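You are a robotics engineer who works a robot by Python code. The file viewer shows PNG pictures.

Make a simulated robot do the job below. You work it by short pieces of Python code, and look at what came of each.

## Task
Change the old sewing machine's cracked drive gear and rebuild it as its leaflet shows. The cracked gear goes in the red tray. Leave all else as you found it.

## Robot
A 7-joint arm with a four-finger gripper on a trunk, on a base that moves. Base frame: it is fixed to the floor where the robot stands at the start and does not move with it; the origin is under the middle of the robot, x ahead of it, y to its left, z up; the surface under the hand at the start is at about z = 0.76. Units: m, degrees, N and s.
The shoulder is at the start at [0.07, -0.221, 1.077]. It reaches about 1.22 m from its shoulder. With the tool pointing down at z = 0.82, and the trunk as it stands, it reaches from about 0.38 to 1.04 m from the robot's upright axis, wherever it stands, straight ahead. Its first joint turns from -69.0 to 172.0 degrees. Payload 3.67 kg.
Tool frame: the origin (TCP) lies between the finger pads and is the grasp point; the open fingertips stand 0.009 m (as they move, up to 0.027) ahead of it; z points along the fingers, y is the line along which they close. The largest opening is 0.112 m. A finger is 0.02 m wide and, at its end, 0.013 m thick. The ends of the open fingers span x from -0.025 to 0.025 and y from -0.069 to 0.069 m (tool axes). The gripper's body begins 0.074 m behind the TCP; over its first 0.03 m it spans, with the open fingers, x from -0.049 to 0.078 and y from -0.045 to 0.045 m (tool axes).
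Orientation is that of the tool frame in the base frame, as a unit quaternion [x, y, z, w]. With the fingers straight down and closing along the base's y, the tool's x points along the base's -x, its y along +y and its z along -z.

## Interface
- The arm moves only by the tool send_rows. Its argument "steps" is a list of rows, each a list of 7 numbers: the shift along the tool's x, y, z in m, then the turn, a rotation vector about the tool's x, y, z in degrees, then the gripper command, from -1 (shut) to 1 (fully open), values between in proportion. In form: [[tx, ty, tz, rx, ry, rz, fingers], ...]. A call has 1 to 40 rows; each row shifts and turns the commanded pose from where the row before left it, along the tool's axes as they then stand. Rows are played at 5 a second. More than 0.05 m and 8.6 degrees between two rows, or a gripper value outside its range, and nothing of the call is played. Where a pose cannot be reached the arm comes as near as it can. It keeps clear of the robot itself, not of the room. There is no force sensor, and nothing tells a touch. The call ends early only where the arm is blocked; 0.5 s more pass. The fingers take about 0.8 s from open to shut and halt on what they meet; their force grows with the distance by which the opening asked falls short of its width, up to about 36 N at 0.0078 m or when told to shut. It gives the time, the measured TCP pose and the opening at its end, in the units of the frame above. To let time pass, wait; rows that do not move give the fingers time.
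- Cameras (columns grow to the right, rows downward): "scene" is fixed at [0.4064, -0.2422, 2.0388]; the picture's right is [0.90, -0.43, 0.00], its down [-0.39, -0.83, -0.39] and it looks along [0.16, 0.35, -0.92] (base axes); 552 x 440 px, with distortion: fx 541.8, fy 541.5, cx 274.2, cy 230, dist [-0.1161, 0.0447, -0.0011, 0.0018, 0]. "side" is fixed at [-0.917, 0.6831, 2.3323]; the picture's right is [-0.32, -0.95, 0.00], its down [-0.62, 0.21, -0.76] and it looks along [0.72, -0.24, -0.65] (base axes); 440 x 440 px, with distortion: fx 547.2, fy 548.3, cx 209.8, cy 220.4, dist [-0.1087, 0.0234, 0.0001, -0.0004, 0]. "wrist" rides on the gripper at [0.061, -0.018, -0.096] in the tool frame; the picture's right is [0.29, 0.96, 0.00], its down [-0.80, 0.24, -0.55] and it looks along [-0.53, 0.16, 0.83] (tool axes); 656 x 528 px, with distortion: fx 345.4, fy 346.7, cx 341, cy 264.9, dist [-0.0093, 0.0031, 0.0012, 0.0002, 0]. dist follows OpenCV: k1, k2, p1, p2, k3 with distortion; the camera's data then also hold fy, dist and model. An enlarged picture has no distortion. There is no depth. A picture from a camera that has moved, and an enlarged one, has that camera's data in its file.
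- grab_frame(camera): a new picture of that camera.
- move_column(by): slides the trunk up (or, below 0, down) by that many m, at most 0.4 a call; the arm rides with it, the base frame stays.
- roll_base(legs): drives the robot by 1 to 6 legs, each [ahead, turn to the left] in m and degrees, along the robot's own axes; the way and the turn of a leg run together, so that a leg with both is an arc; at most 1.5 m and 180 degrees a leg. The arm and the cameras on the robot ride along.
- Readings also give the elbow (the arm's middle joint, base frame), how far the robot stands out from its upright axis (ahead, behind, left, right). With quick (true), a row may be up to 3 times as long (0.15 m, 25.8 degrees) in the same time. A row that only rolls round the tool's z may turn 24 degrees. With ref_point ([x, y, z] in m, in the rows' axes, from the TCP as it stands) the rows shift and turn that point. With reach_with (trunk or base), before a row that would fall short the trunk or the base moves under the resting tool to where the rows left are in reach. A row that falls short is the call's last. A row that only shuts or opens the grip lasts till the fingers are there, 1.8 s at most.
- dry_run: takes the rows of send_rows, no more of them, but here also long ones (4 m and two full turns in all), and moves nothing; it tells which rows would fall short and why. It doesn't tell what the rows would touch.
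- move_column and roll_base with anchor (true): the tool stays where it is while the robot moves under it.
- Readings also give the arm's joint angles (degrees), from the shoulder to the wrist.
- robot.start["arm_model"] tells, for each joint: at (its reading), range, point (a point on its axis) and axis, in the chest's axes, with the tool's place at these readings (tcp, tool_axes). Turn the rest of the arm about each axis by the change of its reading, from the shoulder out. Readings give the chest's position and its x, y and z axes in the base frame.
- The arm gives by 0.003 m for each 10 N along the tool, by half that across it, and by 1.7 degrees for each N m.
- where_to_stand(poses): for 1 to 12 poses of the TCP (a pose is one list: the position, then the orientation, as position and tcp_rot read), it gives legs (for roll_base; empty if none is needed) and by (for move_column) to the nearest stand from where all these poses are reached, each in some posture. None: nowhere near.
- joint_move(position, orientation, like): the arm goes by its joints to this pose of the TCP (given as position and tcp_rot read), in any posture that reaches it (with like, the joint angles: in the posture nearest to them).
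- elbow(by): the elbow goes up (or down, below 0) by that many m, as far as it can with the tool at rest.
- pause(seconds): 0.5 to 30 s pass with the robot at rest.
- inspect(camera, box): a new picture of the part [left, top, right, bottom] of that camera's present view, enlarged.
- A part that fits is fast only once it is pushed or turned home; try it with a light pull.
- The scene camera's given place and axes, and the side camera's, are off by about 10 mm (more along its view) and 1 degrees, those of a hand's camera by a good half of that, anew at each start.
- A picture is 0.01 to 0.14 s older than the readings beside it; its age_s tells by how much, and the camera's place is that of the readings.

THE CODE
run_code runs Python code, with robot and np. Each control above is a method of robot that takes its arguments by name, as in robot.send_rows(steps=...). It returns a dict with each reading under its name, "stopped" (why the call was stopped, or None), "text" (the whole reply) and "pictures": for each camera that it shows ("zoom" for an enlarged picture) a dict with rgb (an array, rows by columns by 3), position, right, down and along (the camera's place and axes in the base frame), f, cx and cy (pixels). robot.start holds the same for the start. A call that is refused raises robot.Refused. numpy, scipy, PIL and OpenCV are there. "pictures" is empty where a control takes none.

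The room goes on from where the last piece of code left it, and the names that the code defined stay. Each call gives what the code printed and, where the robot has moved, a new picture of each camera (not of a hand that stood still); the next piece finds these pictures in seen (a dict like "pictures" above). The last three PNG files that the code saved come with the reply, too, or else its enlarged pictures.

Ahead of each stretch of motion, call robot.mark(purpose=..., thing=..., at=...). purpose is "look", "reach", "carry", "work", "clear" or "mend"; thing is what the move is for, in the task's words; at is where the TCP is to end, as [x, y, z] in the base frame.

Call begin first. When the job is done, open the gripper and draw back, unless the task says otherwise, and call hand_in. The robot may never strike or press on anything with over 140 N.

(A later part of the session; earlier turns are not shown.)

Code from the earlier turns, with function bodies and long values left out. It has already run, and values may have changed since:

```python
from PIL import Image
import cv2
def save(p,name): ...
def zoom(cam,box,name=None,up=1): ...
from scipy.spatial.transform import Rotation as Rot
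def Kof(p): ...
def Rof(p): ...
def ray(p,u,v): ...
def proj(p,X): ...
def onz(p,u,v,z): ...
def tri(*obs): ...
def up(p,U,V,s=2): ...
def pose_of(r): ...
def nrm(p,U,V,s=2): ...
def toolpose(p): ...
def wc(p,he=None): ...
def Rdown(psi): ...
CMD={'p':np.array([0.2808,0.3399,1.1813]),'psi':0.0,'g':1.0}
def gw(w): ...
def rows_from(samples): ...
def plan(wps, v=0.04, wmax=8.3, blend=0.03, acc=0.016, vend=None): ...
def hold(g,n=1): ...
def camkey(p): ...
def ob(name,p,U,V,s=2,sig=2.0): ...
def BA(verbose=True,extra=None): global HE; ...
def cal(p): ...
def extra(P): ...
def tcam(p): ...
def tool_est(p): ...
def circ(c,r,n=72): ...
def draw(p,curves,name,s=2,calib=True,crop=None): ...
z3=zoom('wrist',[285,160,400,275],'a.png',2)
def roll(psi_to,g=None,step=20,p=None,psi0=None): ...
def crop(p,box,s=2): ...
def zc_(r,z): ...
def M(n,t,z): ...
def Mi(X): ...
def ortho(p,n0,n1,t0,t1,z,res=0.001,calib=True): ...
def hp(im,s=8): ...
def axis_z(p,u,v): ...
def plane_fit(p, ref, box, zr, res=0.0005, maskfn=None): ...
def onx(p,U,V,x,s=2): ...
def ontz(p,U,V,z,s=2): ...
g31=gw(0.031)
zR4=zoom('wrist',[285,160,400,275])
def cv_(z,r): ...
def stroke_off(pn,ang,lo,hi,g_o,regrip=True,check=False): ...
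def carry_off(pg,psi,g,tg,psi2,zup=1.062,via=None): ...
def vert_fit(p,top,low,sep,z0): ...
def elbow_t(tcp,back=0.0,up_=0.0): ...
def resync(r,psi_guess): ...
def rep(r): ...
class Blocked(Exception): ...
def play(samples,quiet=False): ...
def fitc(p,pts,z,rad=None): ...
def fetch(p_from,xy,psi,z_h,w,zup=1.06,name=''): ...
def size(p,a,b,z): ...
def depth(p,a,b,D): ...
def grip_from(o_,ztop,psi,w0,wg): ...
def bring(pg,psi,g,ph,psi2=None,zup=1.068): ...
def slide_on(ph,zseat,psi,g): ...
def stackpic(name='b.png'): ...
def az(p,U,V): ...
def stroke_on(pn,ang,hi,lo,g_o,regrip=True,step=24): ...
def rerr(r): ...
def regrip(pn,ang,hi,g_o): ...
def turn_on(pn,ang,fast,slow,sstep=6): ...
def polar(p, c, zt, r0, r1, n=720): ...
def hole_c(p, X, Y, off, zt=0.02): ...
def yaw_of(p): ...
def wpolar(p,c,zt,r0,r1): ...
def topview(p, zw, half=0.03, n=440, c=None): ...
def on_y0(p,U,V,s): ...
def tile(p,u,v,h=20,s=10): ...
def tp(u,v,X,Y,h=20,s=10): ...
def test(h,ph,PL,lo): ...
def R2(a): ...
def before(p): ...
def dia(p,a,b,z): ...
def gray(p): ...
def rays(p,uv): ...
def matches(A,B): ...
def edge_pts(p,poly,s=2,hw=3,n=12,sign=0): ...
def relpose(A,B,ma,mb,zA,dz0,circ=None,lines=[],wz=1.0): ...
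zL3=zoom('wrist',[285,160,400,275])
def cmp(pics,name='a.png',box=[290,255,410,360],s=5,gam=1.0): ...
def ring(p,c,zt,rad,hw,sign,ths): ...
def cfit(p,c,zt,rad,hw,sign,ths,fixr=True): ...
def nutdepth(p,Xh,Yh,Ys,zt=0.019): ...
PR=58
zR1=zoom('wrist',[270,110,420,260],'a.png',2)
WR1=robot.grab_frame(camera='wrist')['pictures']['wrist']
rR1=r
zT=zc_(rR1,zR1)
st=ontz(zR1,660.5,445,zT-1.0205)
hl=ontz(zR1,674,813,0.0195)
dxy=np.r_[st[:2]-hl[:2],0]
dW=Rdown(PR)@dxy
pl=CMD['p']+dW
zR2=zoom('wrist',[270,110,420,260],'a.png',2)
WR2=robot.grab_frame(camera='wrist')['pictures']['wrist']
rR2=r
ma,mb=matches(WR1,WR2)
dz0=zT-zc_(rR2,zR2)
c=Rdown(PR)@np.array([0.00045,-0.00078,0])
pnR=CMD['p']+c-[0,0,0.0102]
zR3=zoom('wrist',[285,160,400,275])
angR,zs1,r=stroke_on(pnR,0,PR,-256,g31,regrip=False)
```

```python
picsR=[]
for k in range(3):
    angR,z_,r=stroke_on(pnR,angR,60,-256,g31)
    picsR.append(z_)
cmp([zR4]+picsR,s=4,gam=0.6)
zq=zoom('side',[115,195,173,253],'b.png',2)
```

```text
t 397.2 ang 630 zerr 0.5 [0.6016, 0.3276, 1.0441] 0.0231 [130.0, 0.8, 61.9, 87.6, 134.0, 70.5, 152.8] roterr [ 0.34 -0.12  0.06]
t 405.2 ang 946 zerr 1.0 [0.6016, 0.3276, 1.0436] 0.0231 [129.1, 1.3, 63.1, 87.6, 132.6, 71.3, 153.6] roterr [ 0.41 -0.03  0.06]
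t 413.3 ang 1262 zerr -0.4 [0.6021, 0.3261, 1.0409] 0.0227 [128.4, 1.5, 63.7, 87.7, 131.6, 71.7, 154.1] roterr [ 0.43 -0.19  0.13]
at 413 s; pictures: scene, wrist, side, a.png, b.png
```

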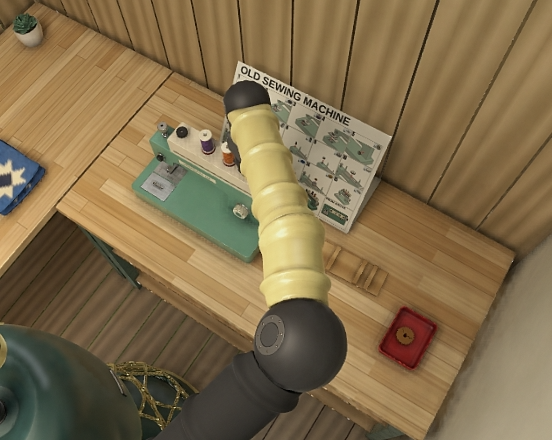

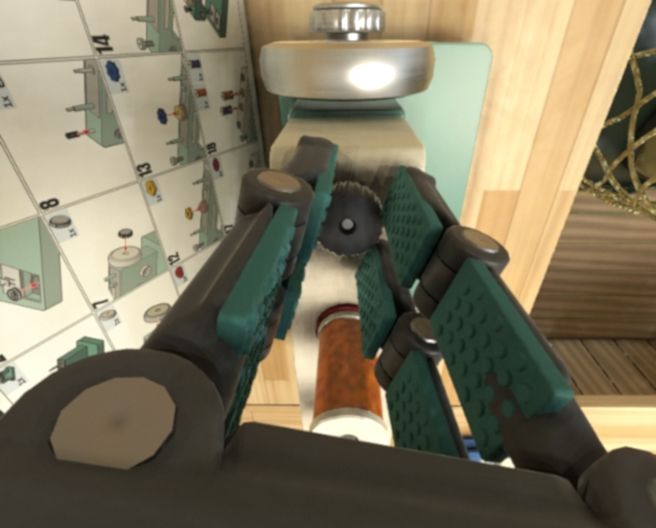

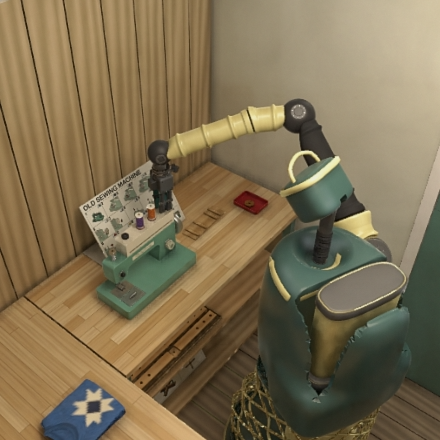

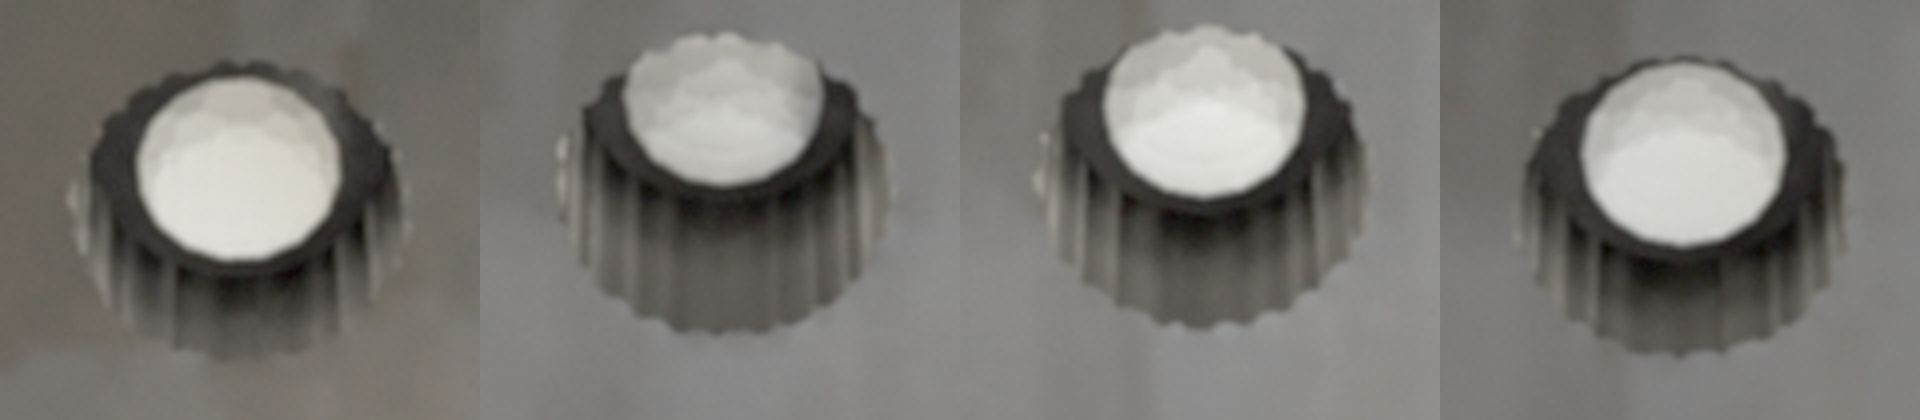

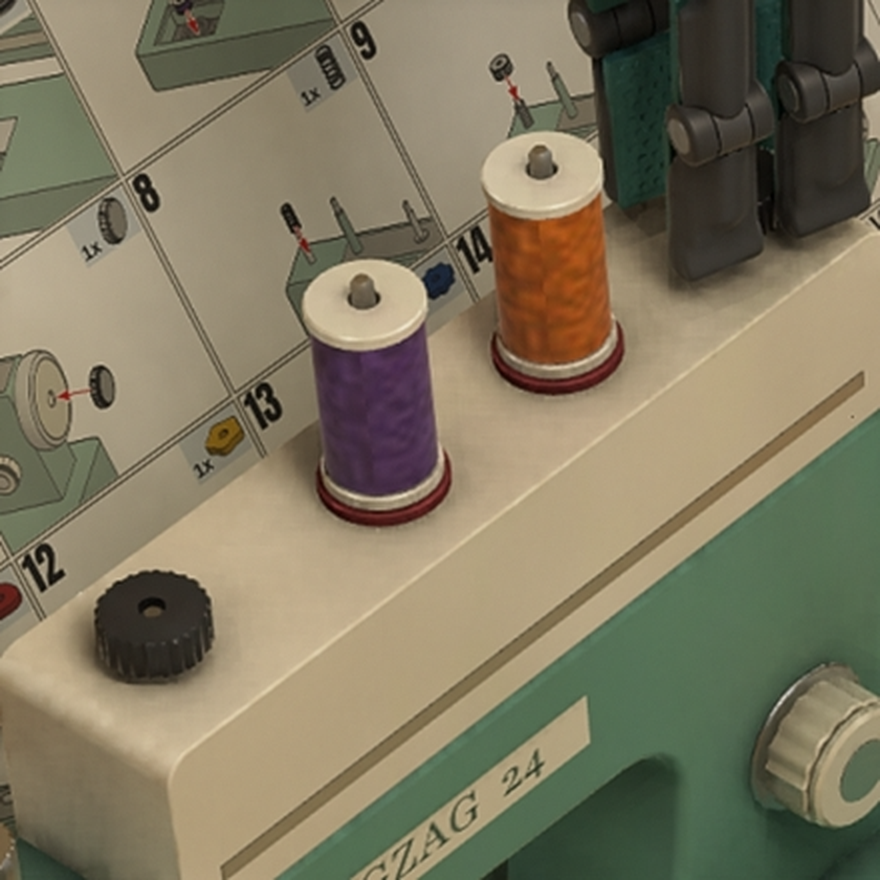

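```python
za,r=regrip(pnR,angR,0,g31); print(rerr(r),r['gripper_width'])
angR,zb_,r=turn_on(pnR,angR,178,70,sstep=7)
cmp([zR4,za,zb_],s=5,gam=0.6)
Image.fromarray(crop(zb_,[0,0,656,528],2)).save('b.png')
```

```text
[0.23 0.   0.11] 0.023
t 421.9 ang 1510 zerr -1.1 [0.6016, 0.3278, 1.0389] 0.0227 [126.6, 2.2, 65.8, 87.6, 129.4, 73.4, 147.2] roterr [ 0.25 -0.03  0.33]
at 422 s; pictures: scene, wrist, side, a.png, b.png
```

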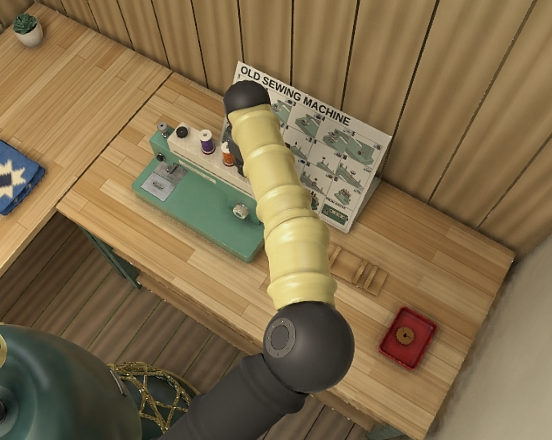

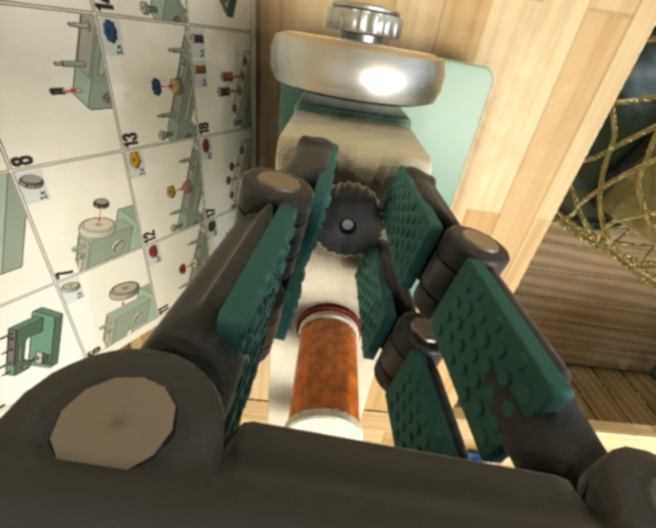

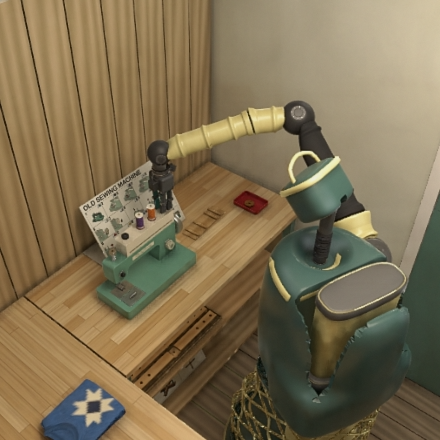

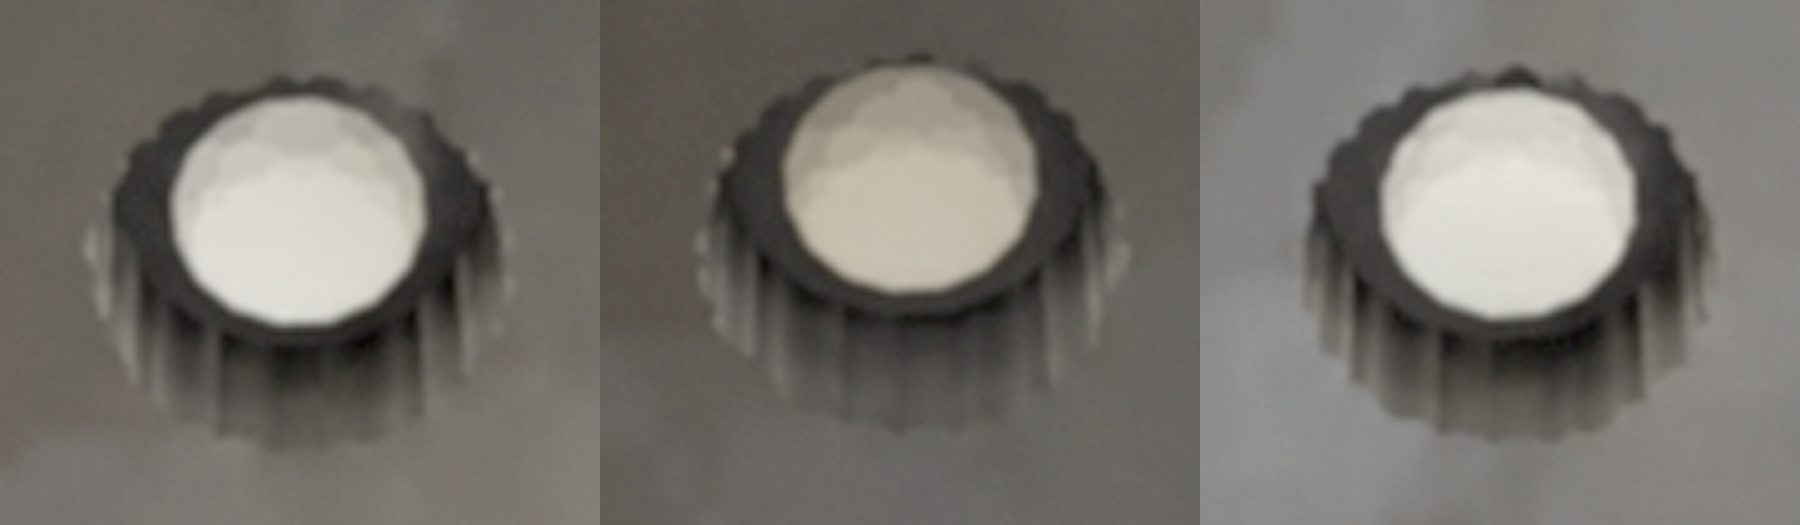

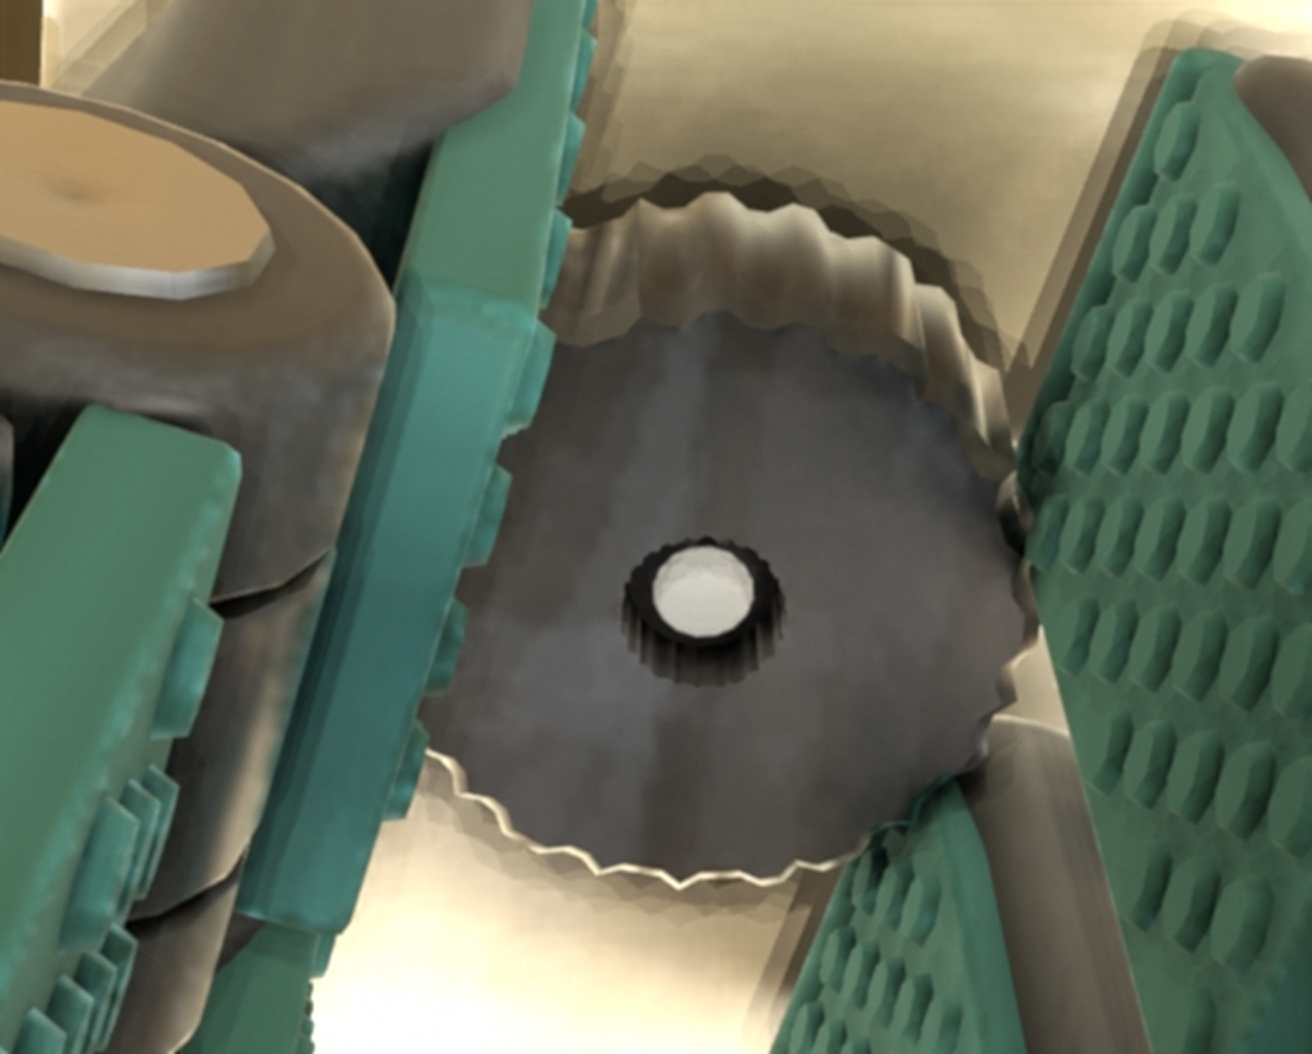

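```python
print(nutdepth(zb_,308,254,203),nutdepth(za,311,243,178))
r0=r
r=play([np.r_[CMD['p']+[0,0,0.003],CMD['psi'],-1]])
zp=zoom('wrist',[285,160,400,275]); print(zc_(r0,zb_),zc_(r,zp),nutdepth(zp,308,250,199))
cmp([zR4,zb_,zp],s=5,gam=0.6)
```

```text
(np.float64(1.826), array([ 0.27, -0.13,  3.22]), array([ 1.18, -0.4 ,  1.98])) (np.float64(2.445), array([ 0.39, -0.19,  3.16]), array([ 1.61, -0.51,  1.96]))
t 422.2 pos [0.6016 0.3278 1.0389] err mm [-1.1  1.  -5.2] psi -248.0 roterr [ 0.25 -0.03  0.17] w 0.0227 q [126.7, 2.2, 65.8, 87.6, 129.4, 73.3, 147.4] elbow t 0.366
1.039999714079451 1.039251245899243 (np.float64(1.834), array([ 0.26, -0.13,  3.22]), array([ 1.17, -0.4 ,  1.98]))
at 422 s; pictures: scene, wrist, side, a.png
```

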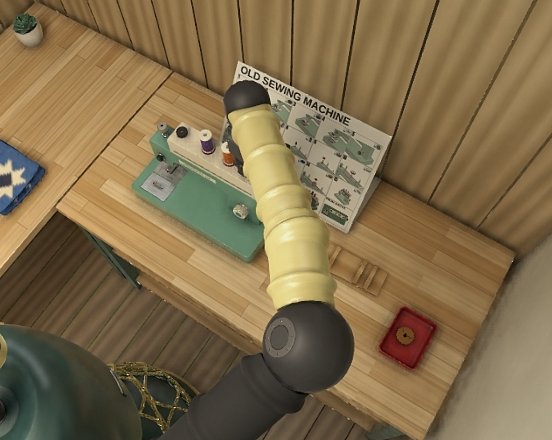

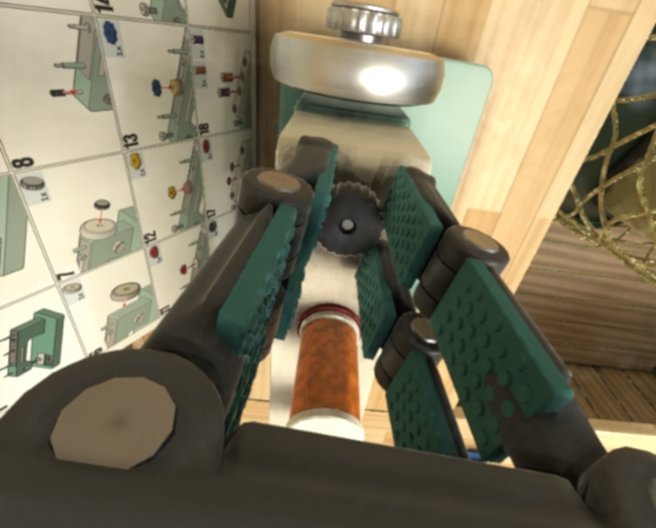

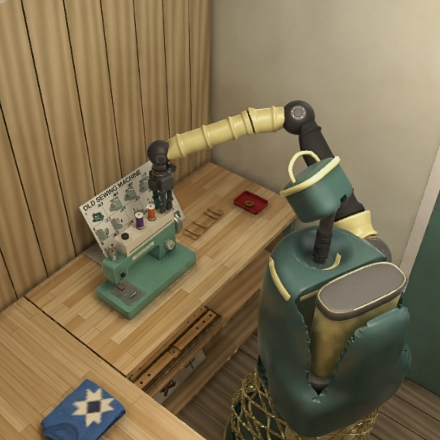

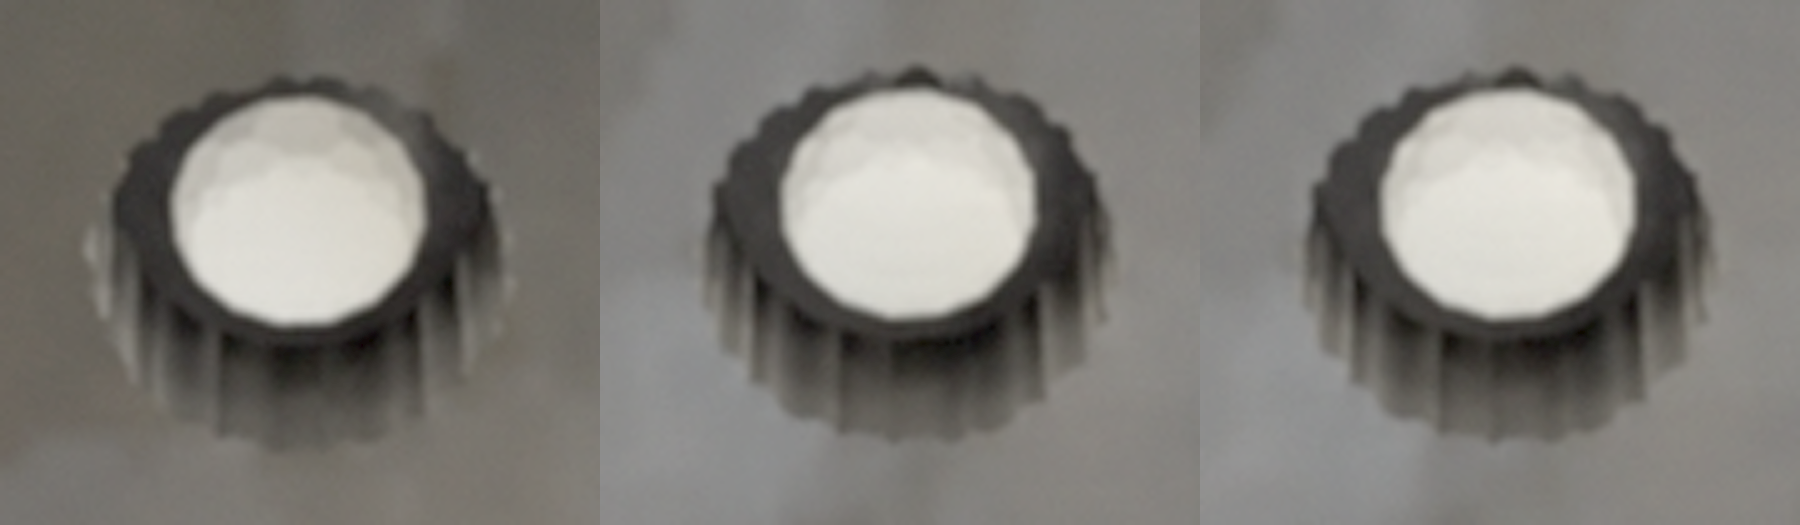

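```python
pe=M(0.52,0.0,1.14)
robot.mark(purpose='clear',thing='right black nut',at=[float(v) for v in pe])
play([np.r_[CMD['p'],CMD['psi'],gw(0.036)]],quiet=True)
p0=CMD['p'].copy()
sm=plan([(p0[0],p0[1],1.125,CMD['psi'],gw(0.05)),(*pe,CMD['psi']+30,1.0)],blend=[0.03],acc=0.012,vend=0.01)
d=robot.dry_run(steps=rows_from(sm)); print(len(sm),d['text']); assert 'every row' in d['text']
r=play(sm)
zf1=zoom('side',[85,185,205,305],'a.png',2.4)
zf2=zoom('scene',[140,105,300,233],'b.png',2.4)
zf3=zoom('scene',[285,220,450,380],'c.png',2)
```

```text
10 every row is in reach
t 425.3 pos [0.4405 0.2761 1.1395] err mm [-0.4  0.4 -0.5] psi -218.0 roterr [ 0.43 -0.51  0.19] w 0.1102 q [134.5, 9.8, 78.5, 105.1, 131.8, 77.7, 132.3] elbow t 0.408
at 425 s; pictures: scene, wrist, side, a.png, b.png, c.png
```

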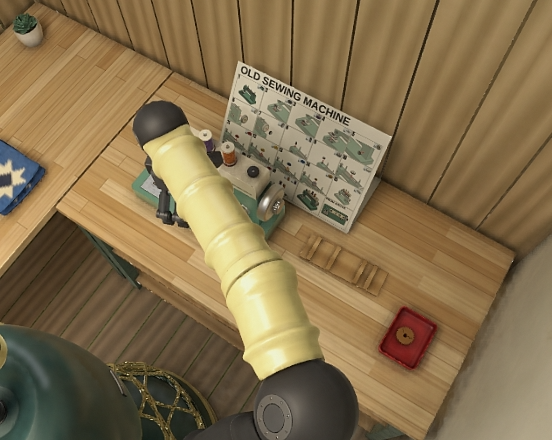

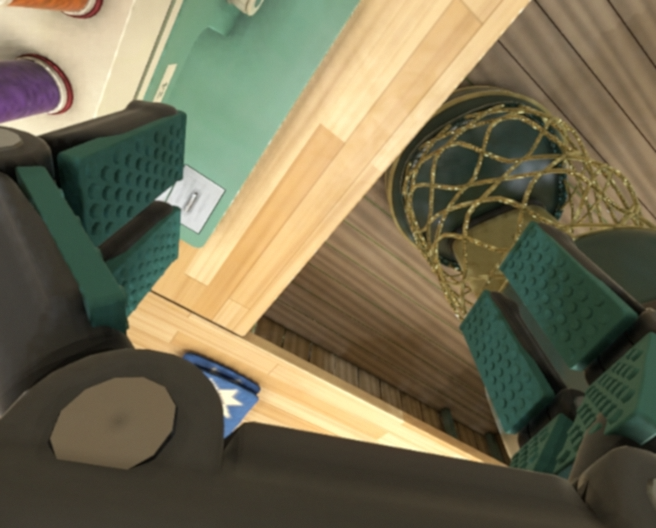

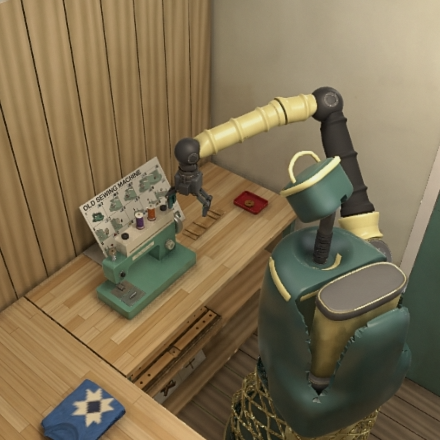

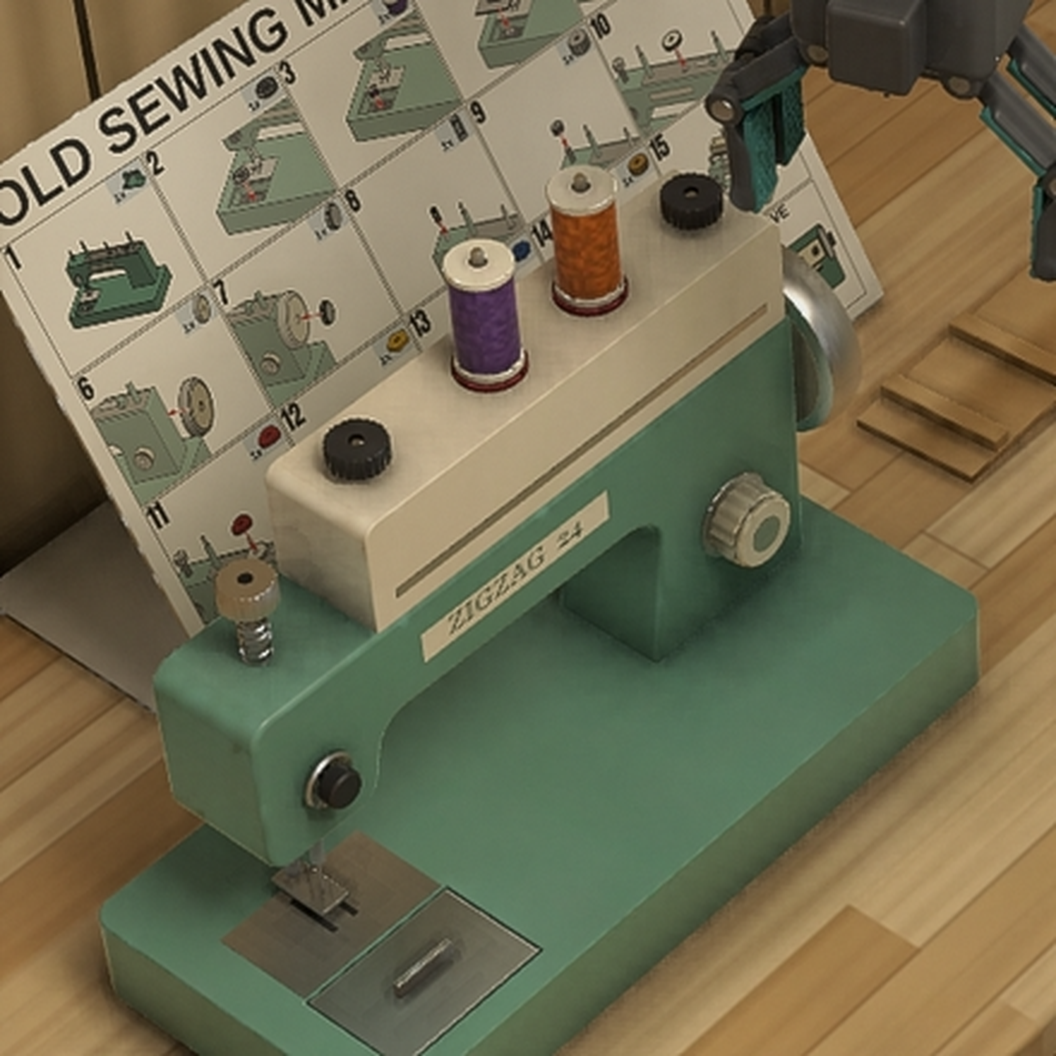

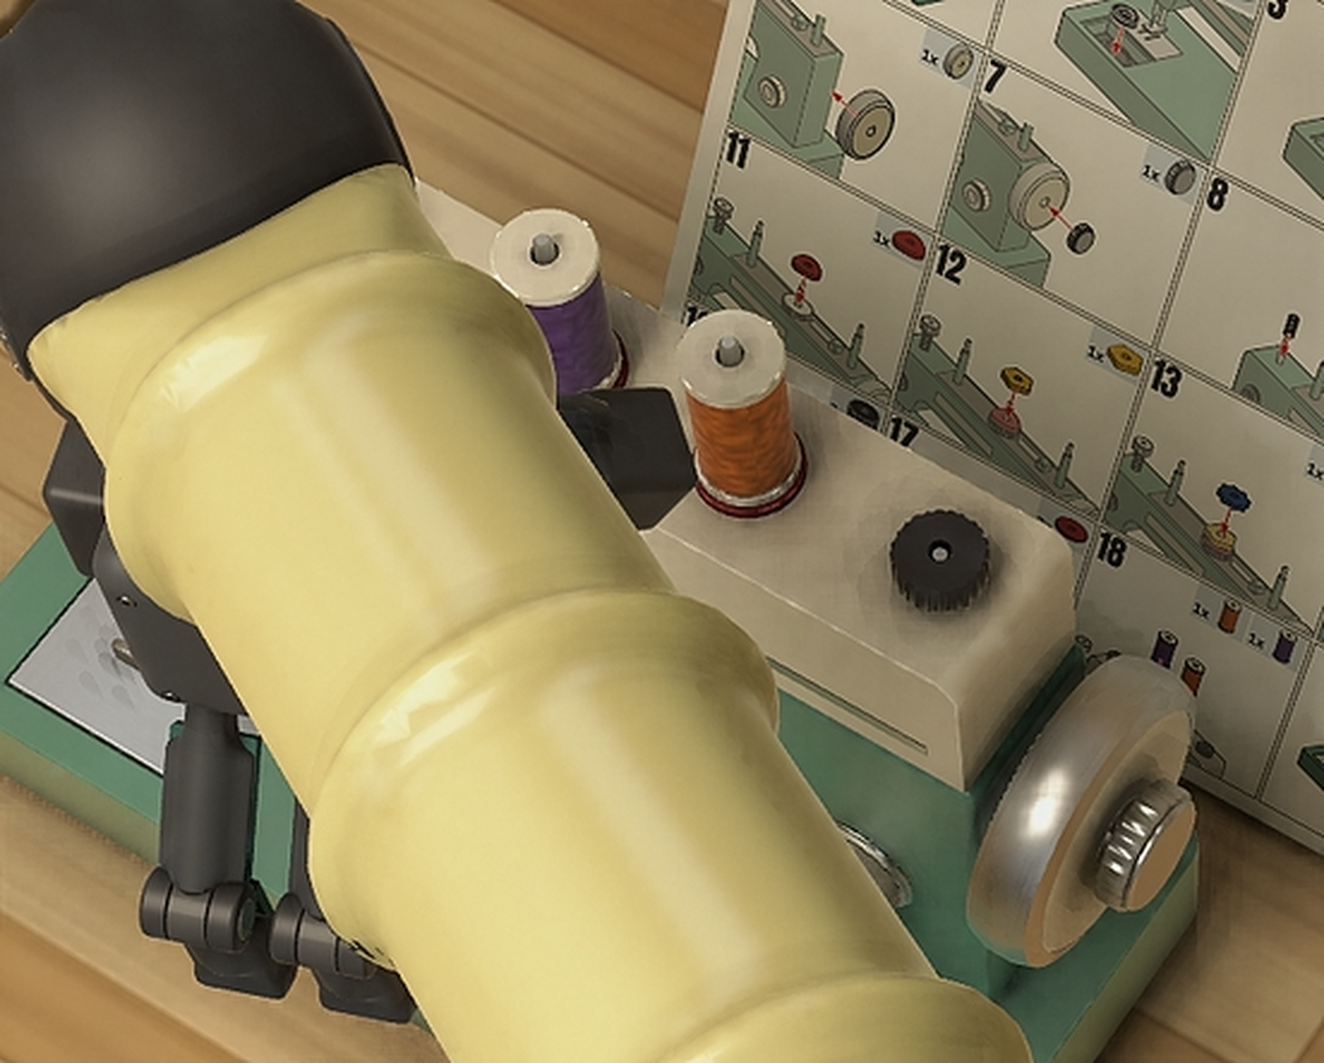

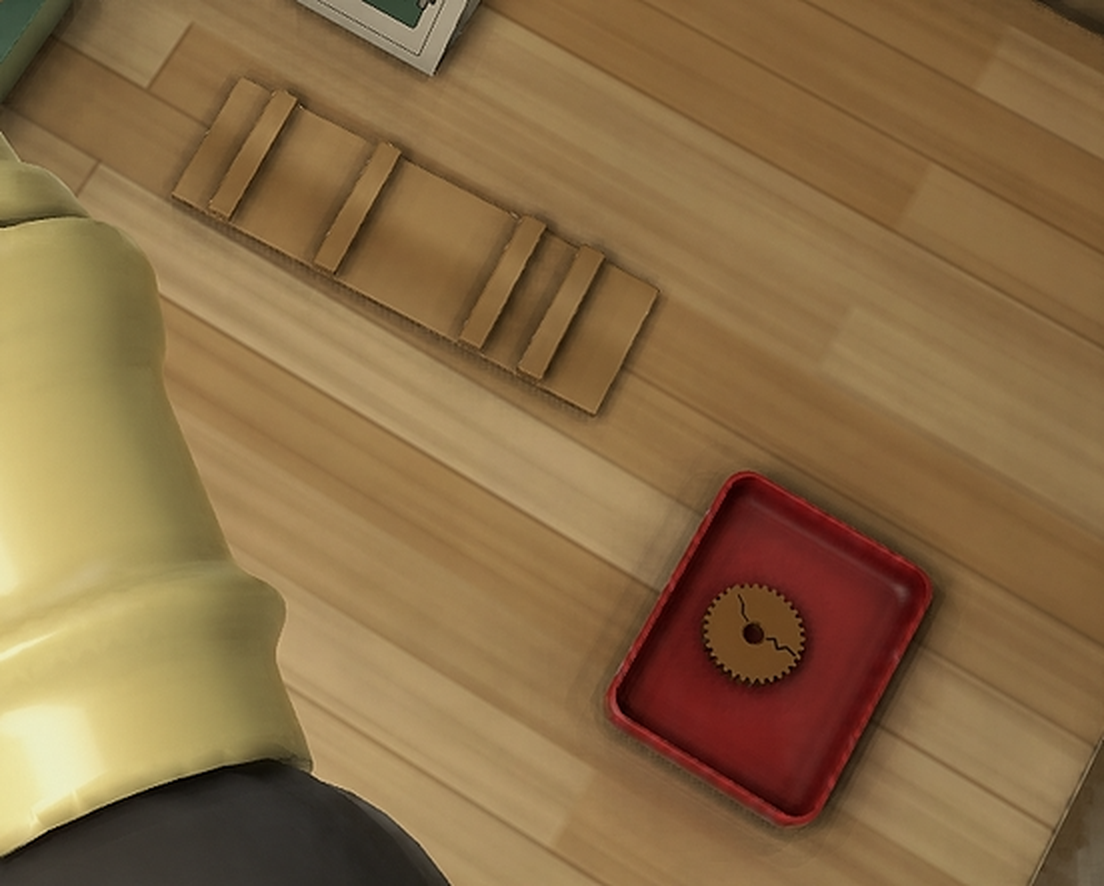

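```python
S0=robot.start['pictures']
for k,nm in (('scene','a.png'),('side','b.png')):
    A=np.asarray(S0[k]['rgb']).astype(np.uint8); B=np.asarray(robot.grab_frame(camera=k)['pictures'][k]['rgb']).astype(np.uint8)
    D=np.clip(np.abs(cv2.GaussianBlur(A,(3,3),0).astype(int)-cv2.GaussianBlur(B,(3,3),0).astype(int))*4,0,255).astype(np.uint8)
    im=np.hstack([A,B,D]); Image.fromarray(im).resize((int(im.shape[1]*1.2),int(im.shape[0]*1.2)),Image.LANCZOS).save(nm)
```

```text
at 425 s; pictures: a.png, b.png
```

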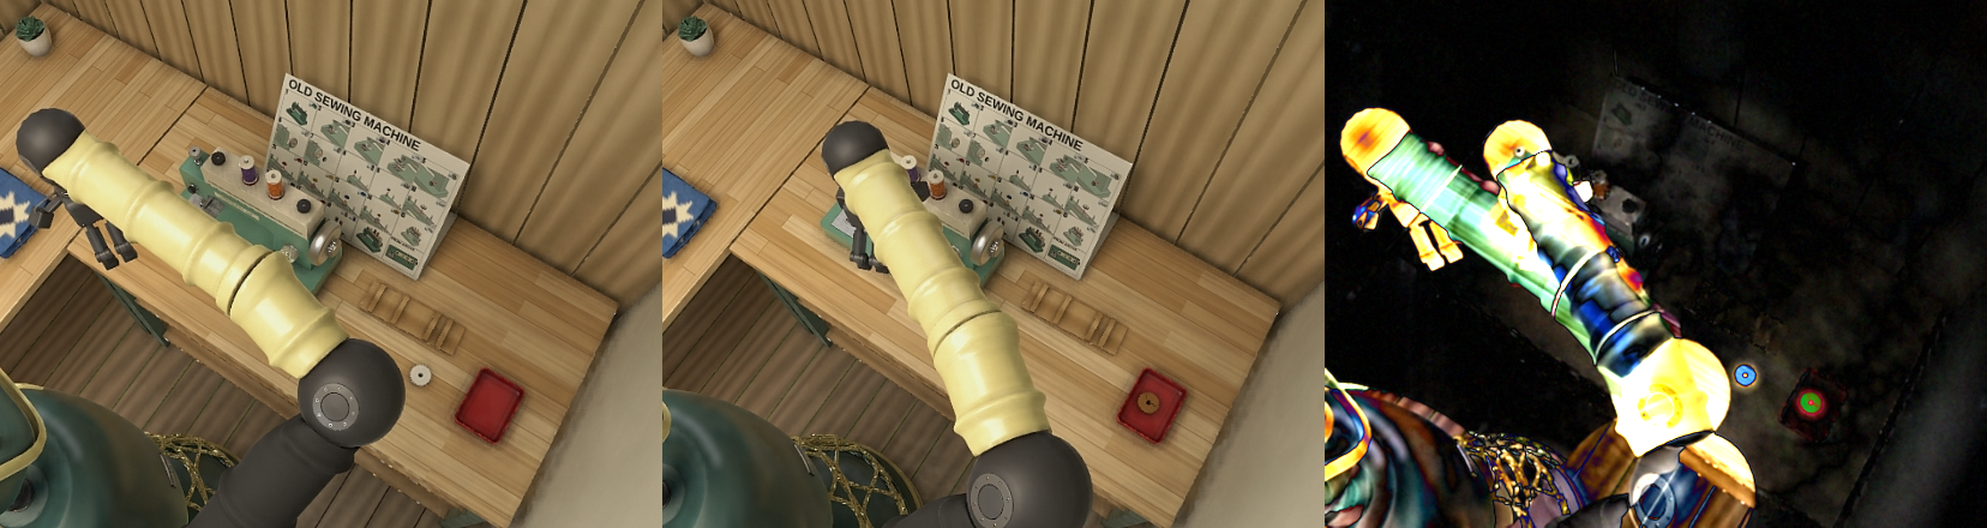

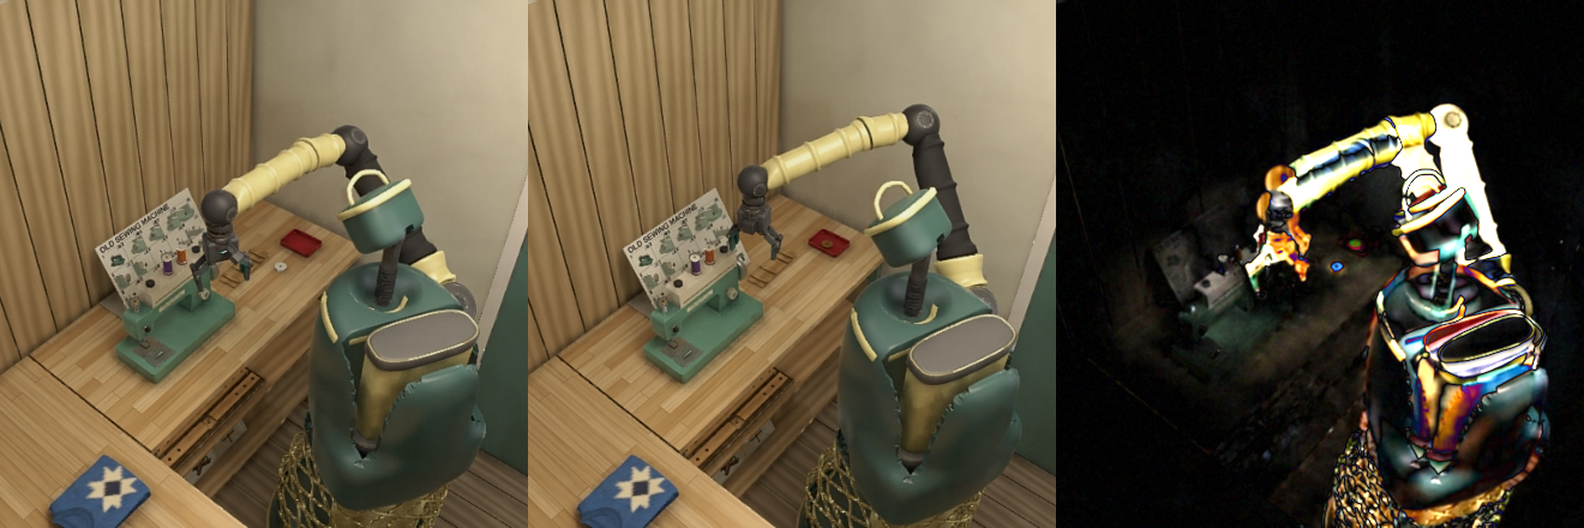

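Request:
hand_in()

```text
Handed in.
```

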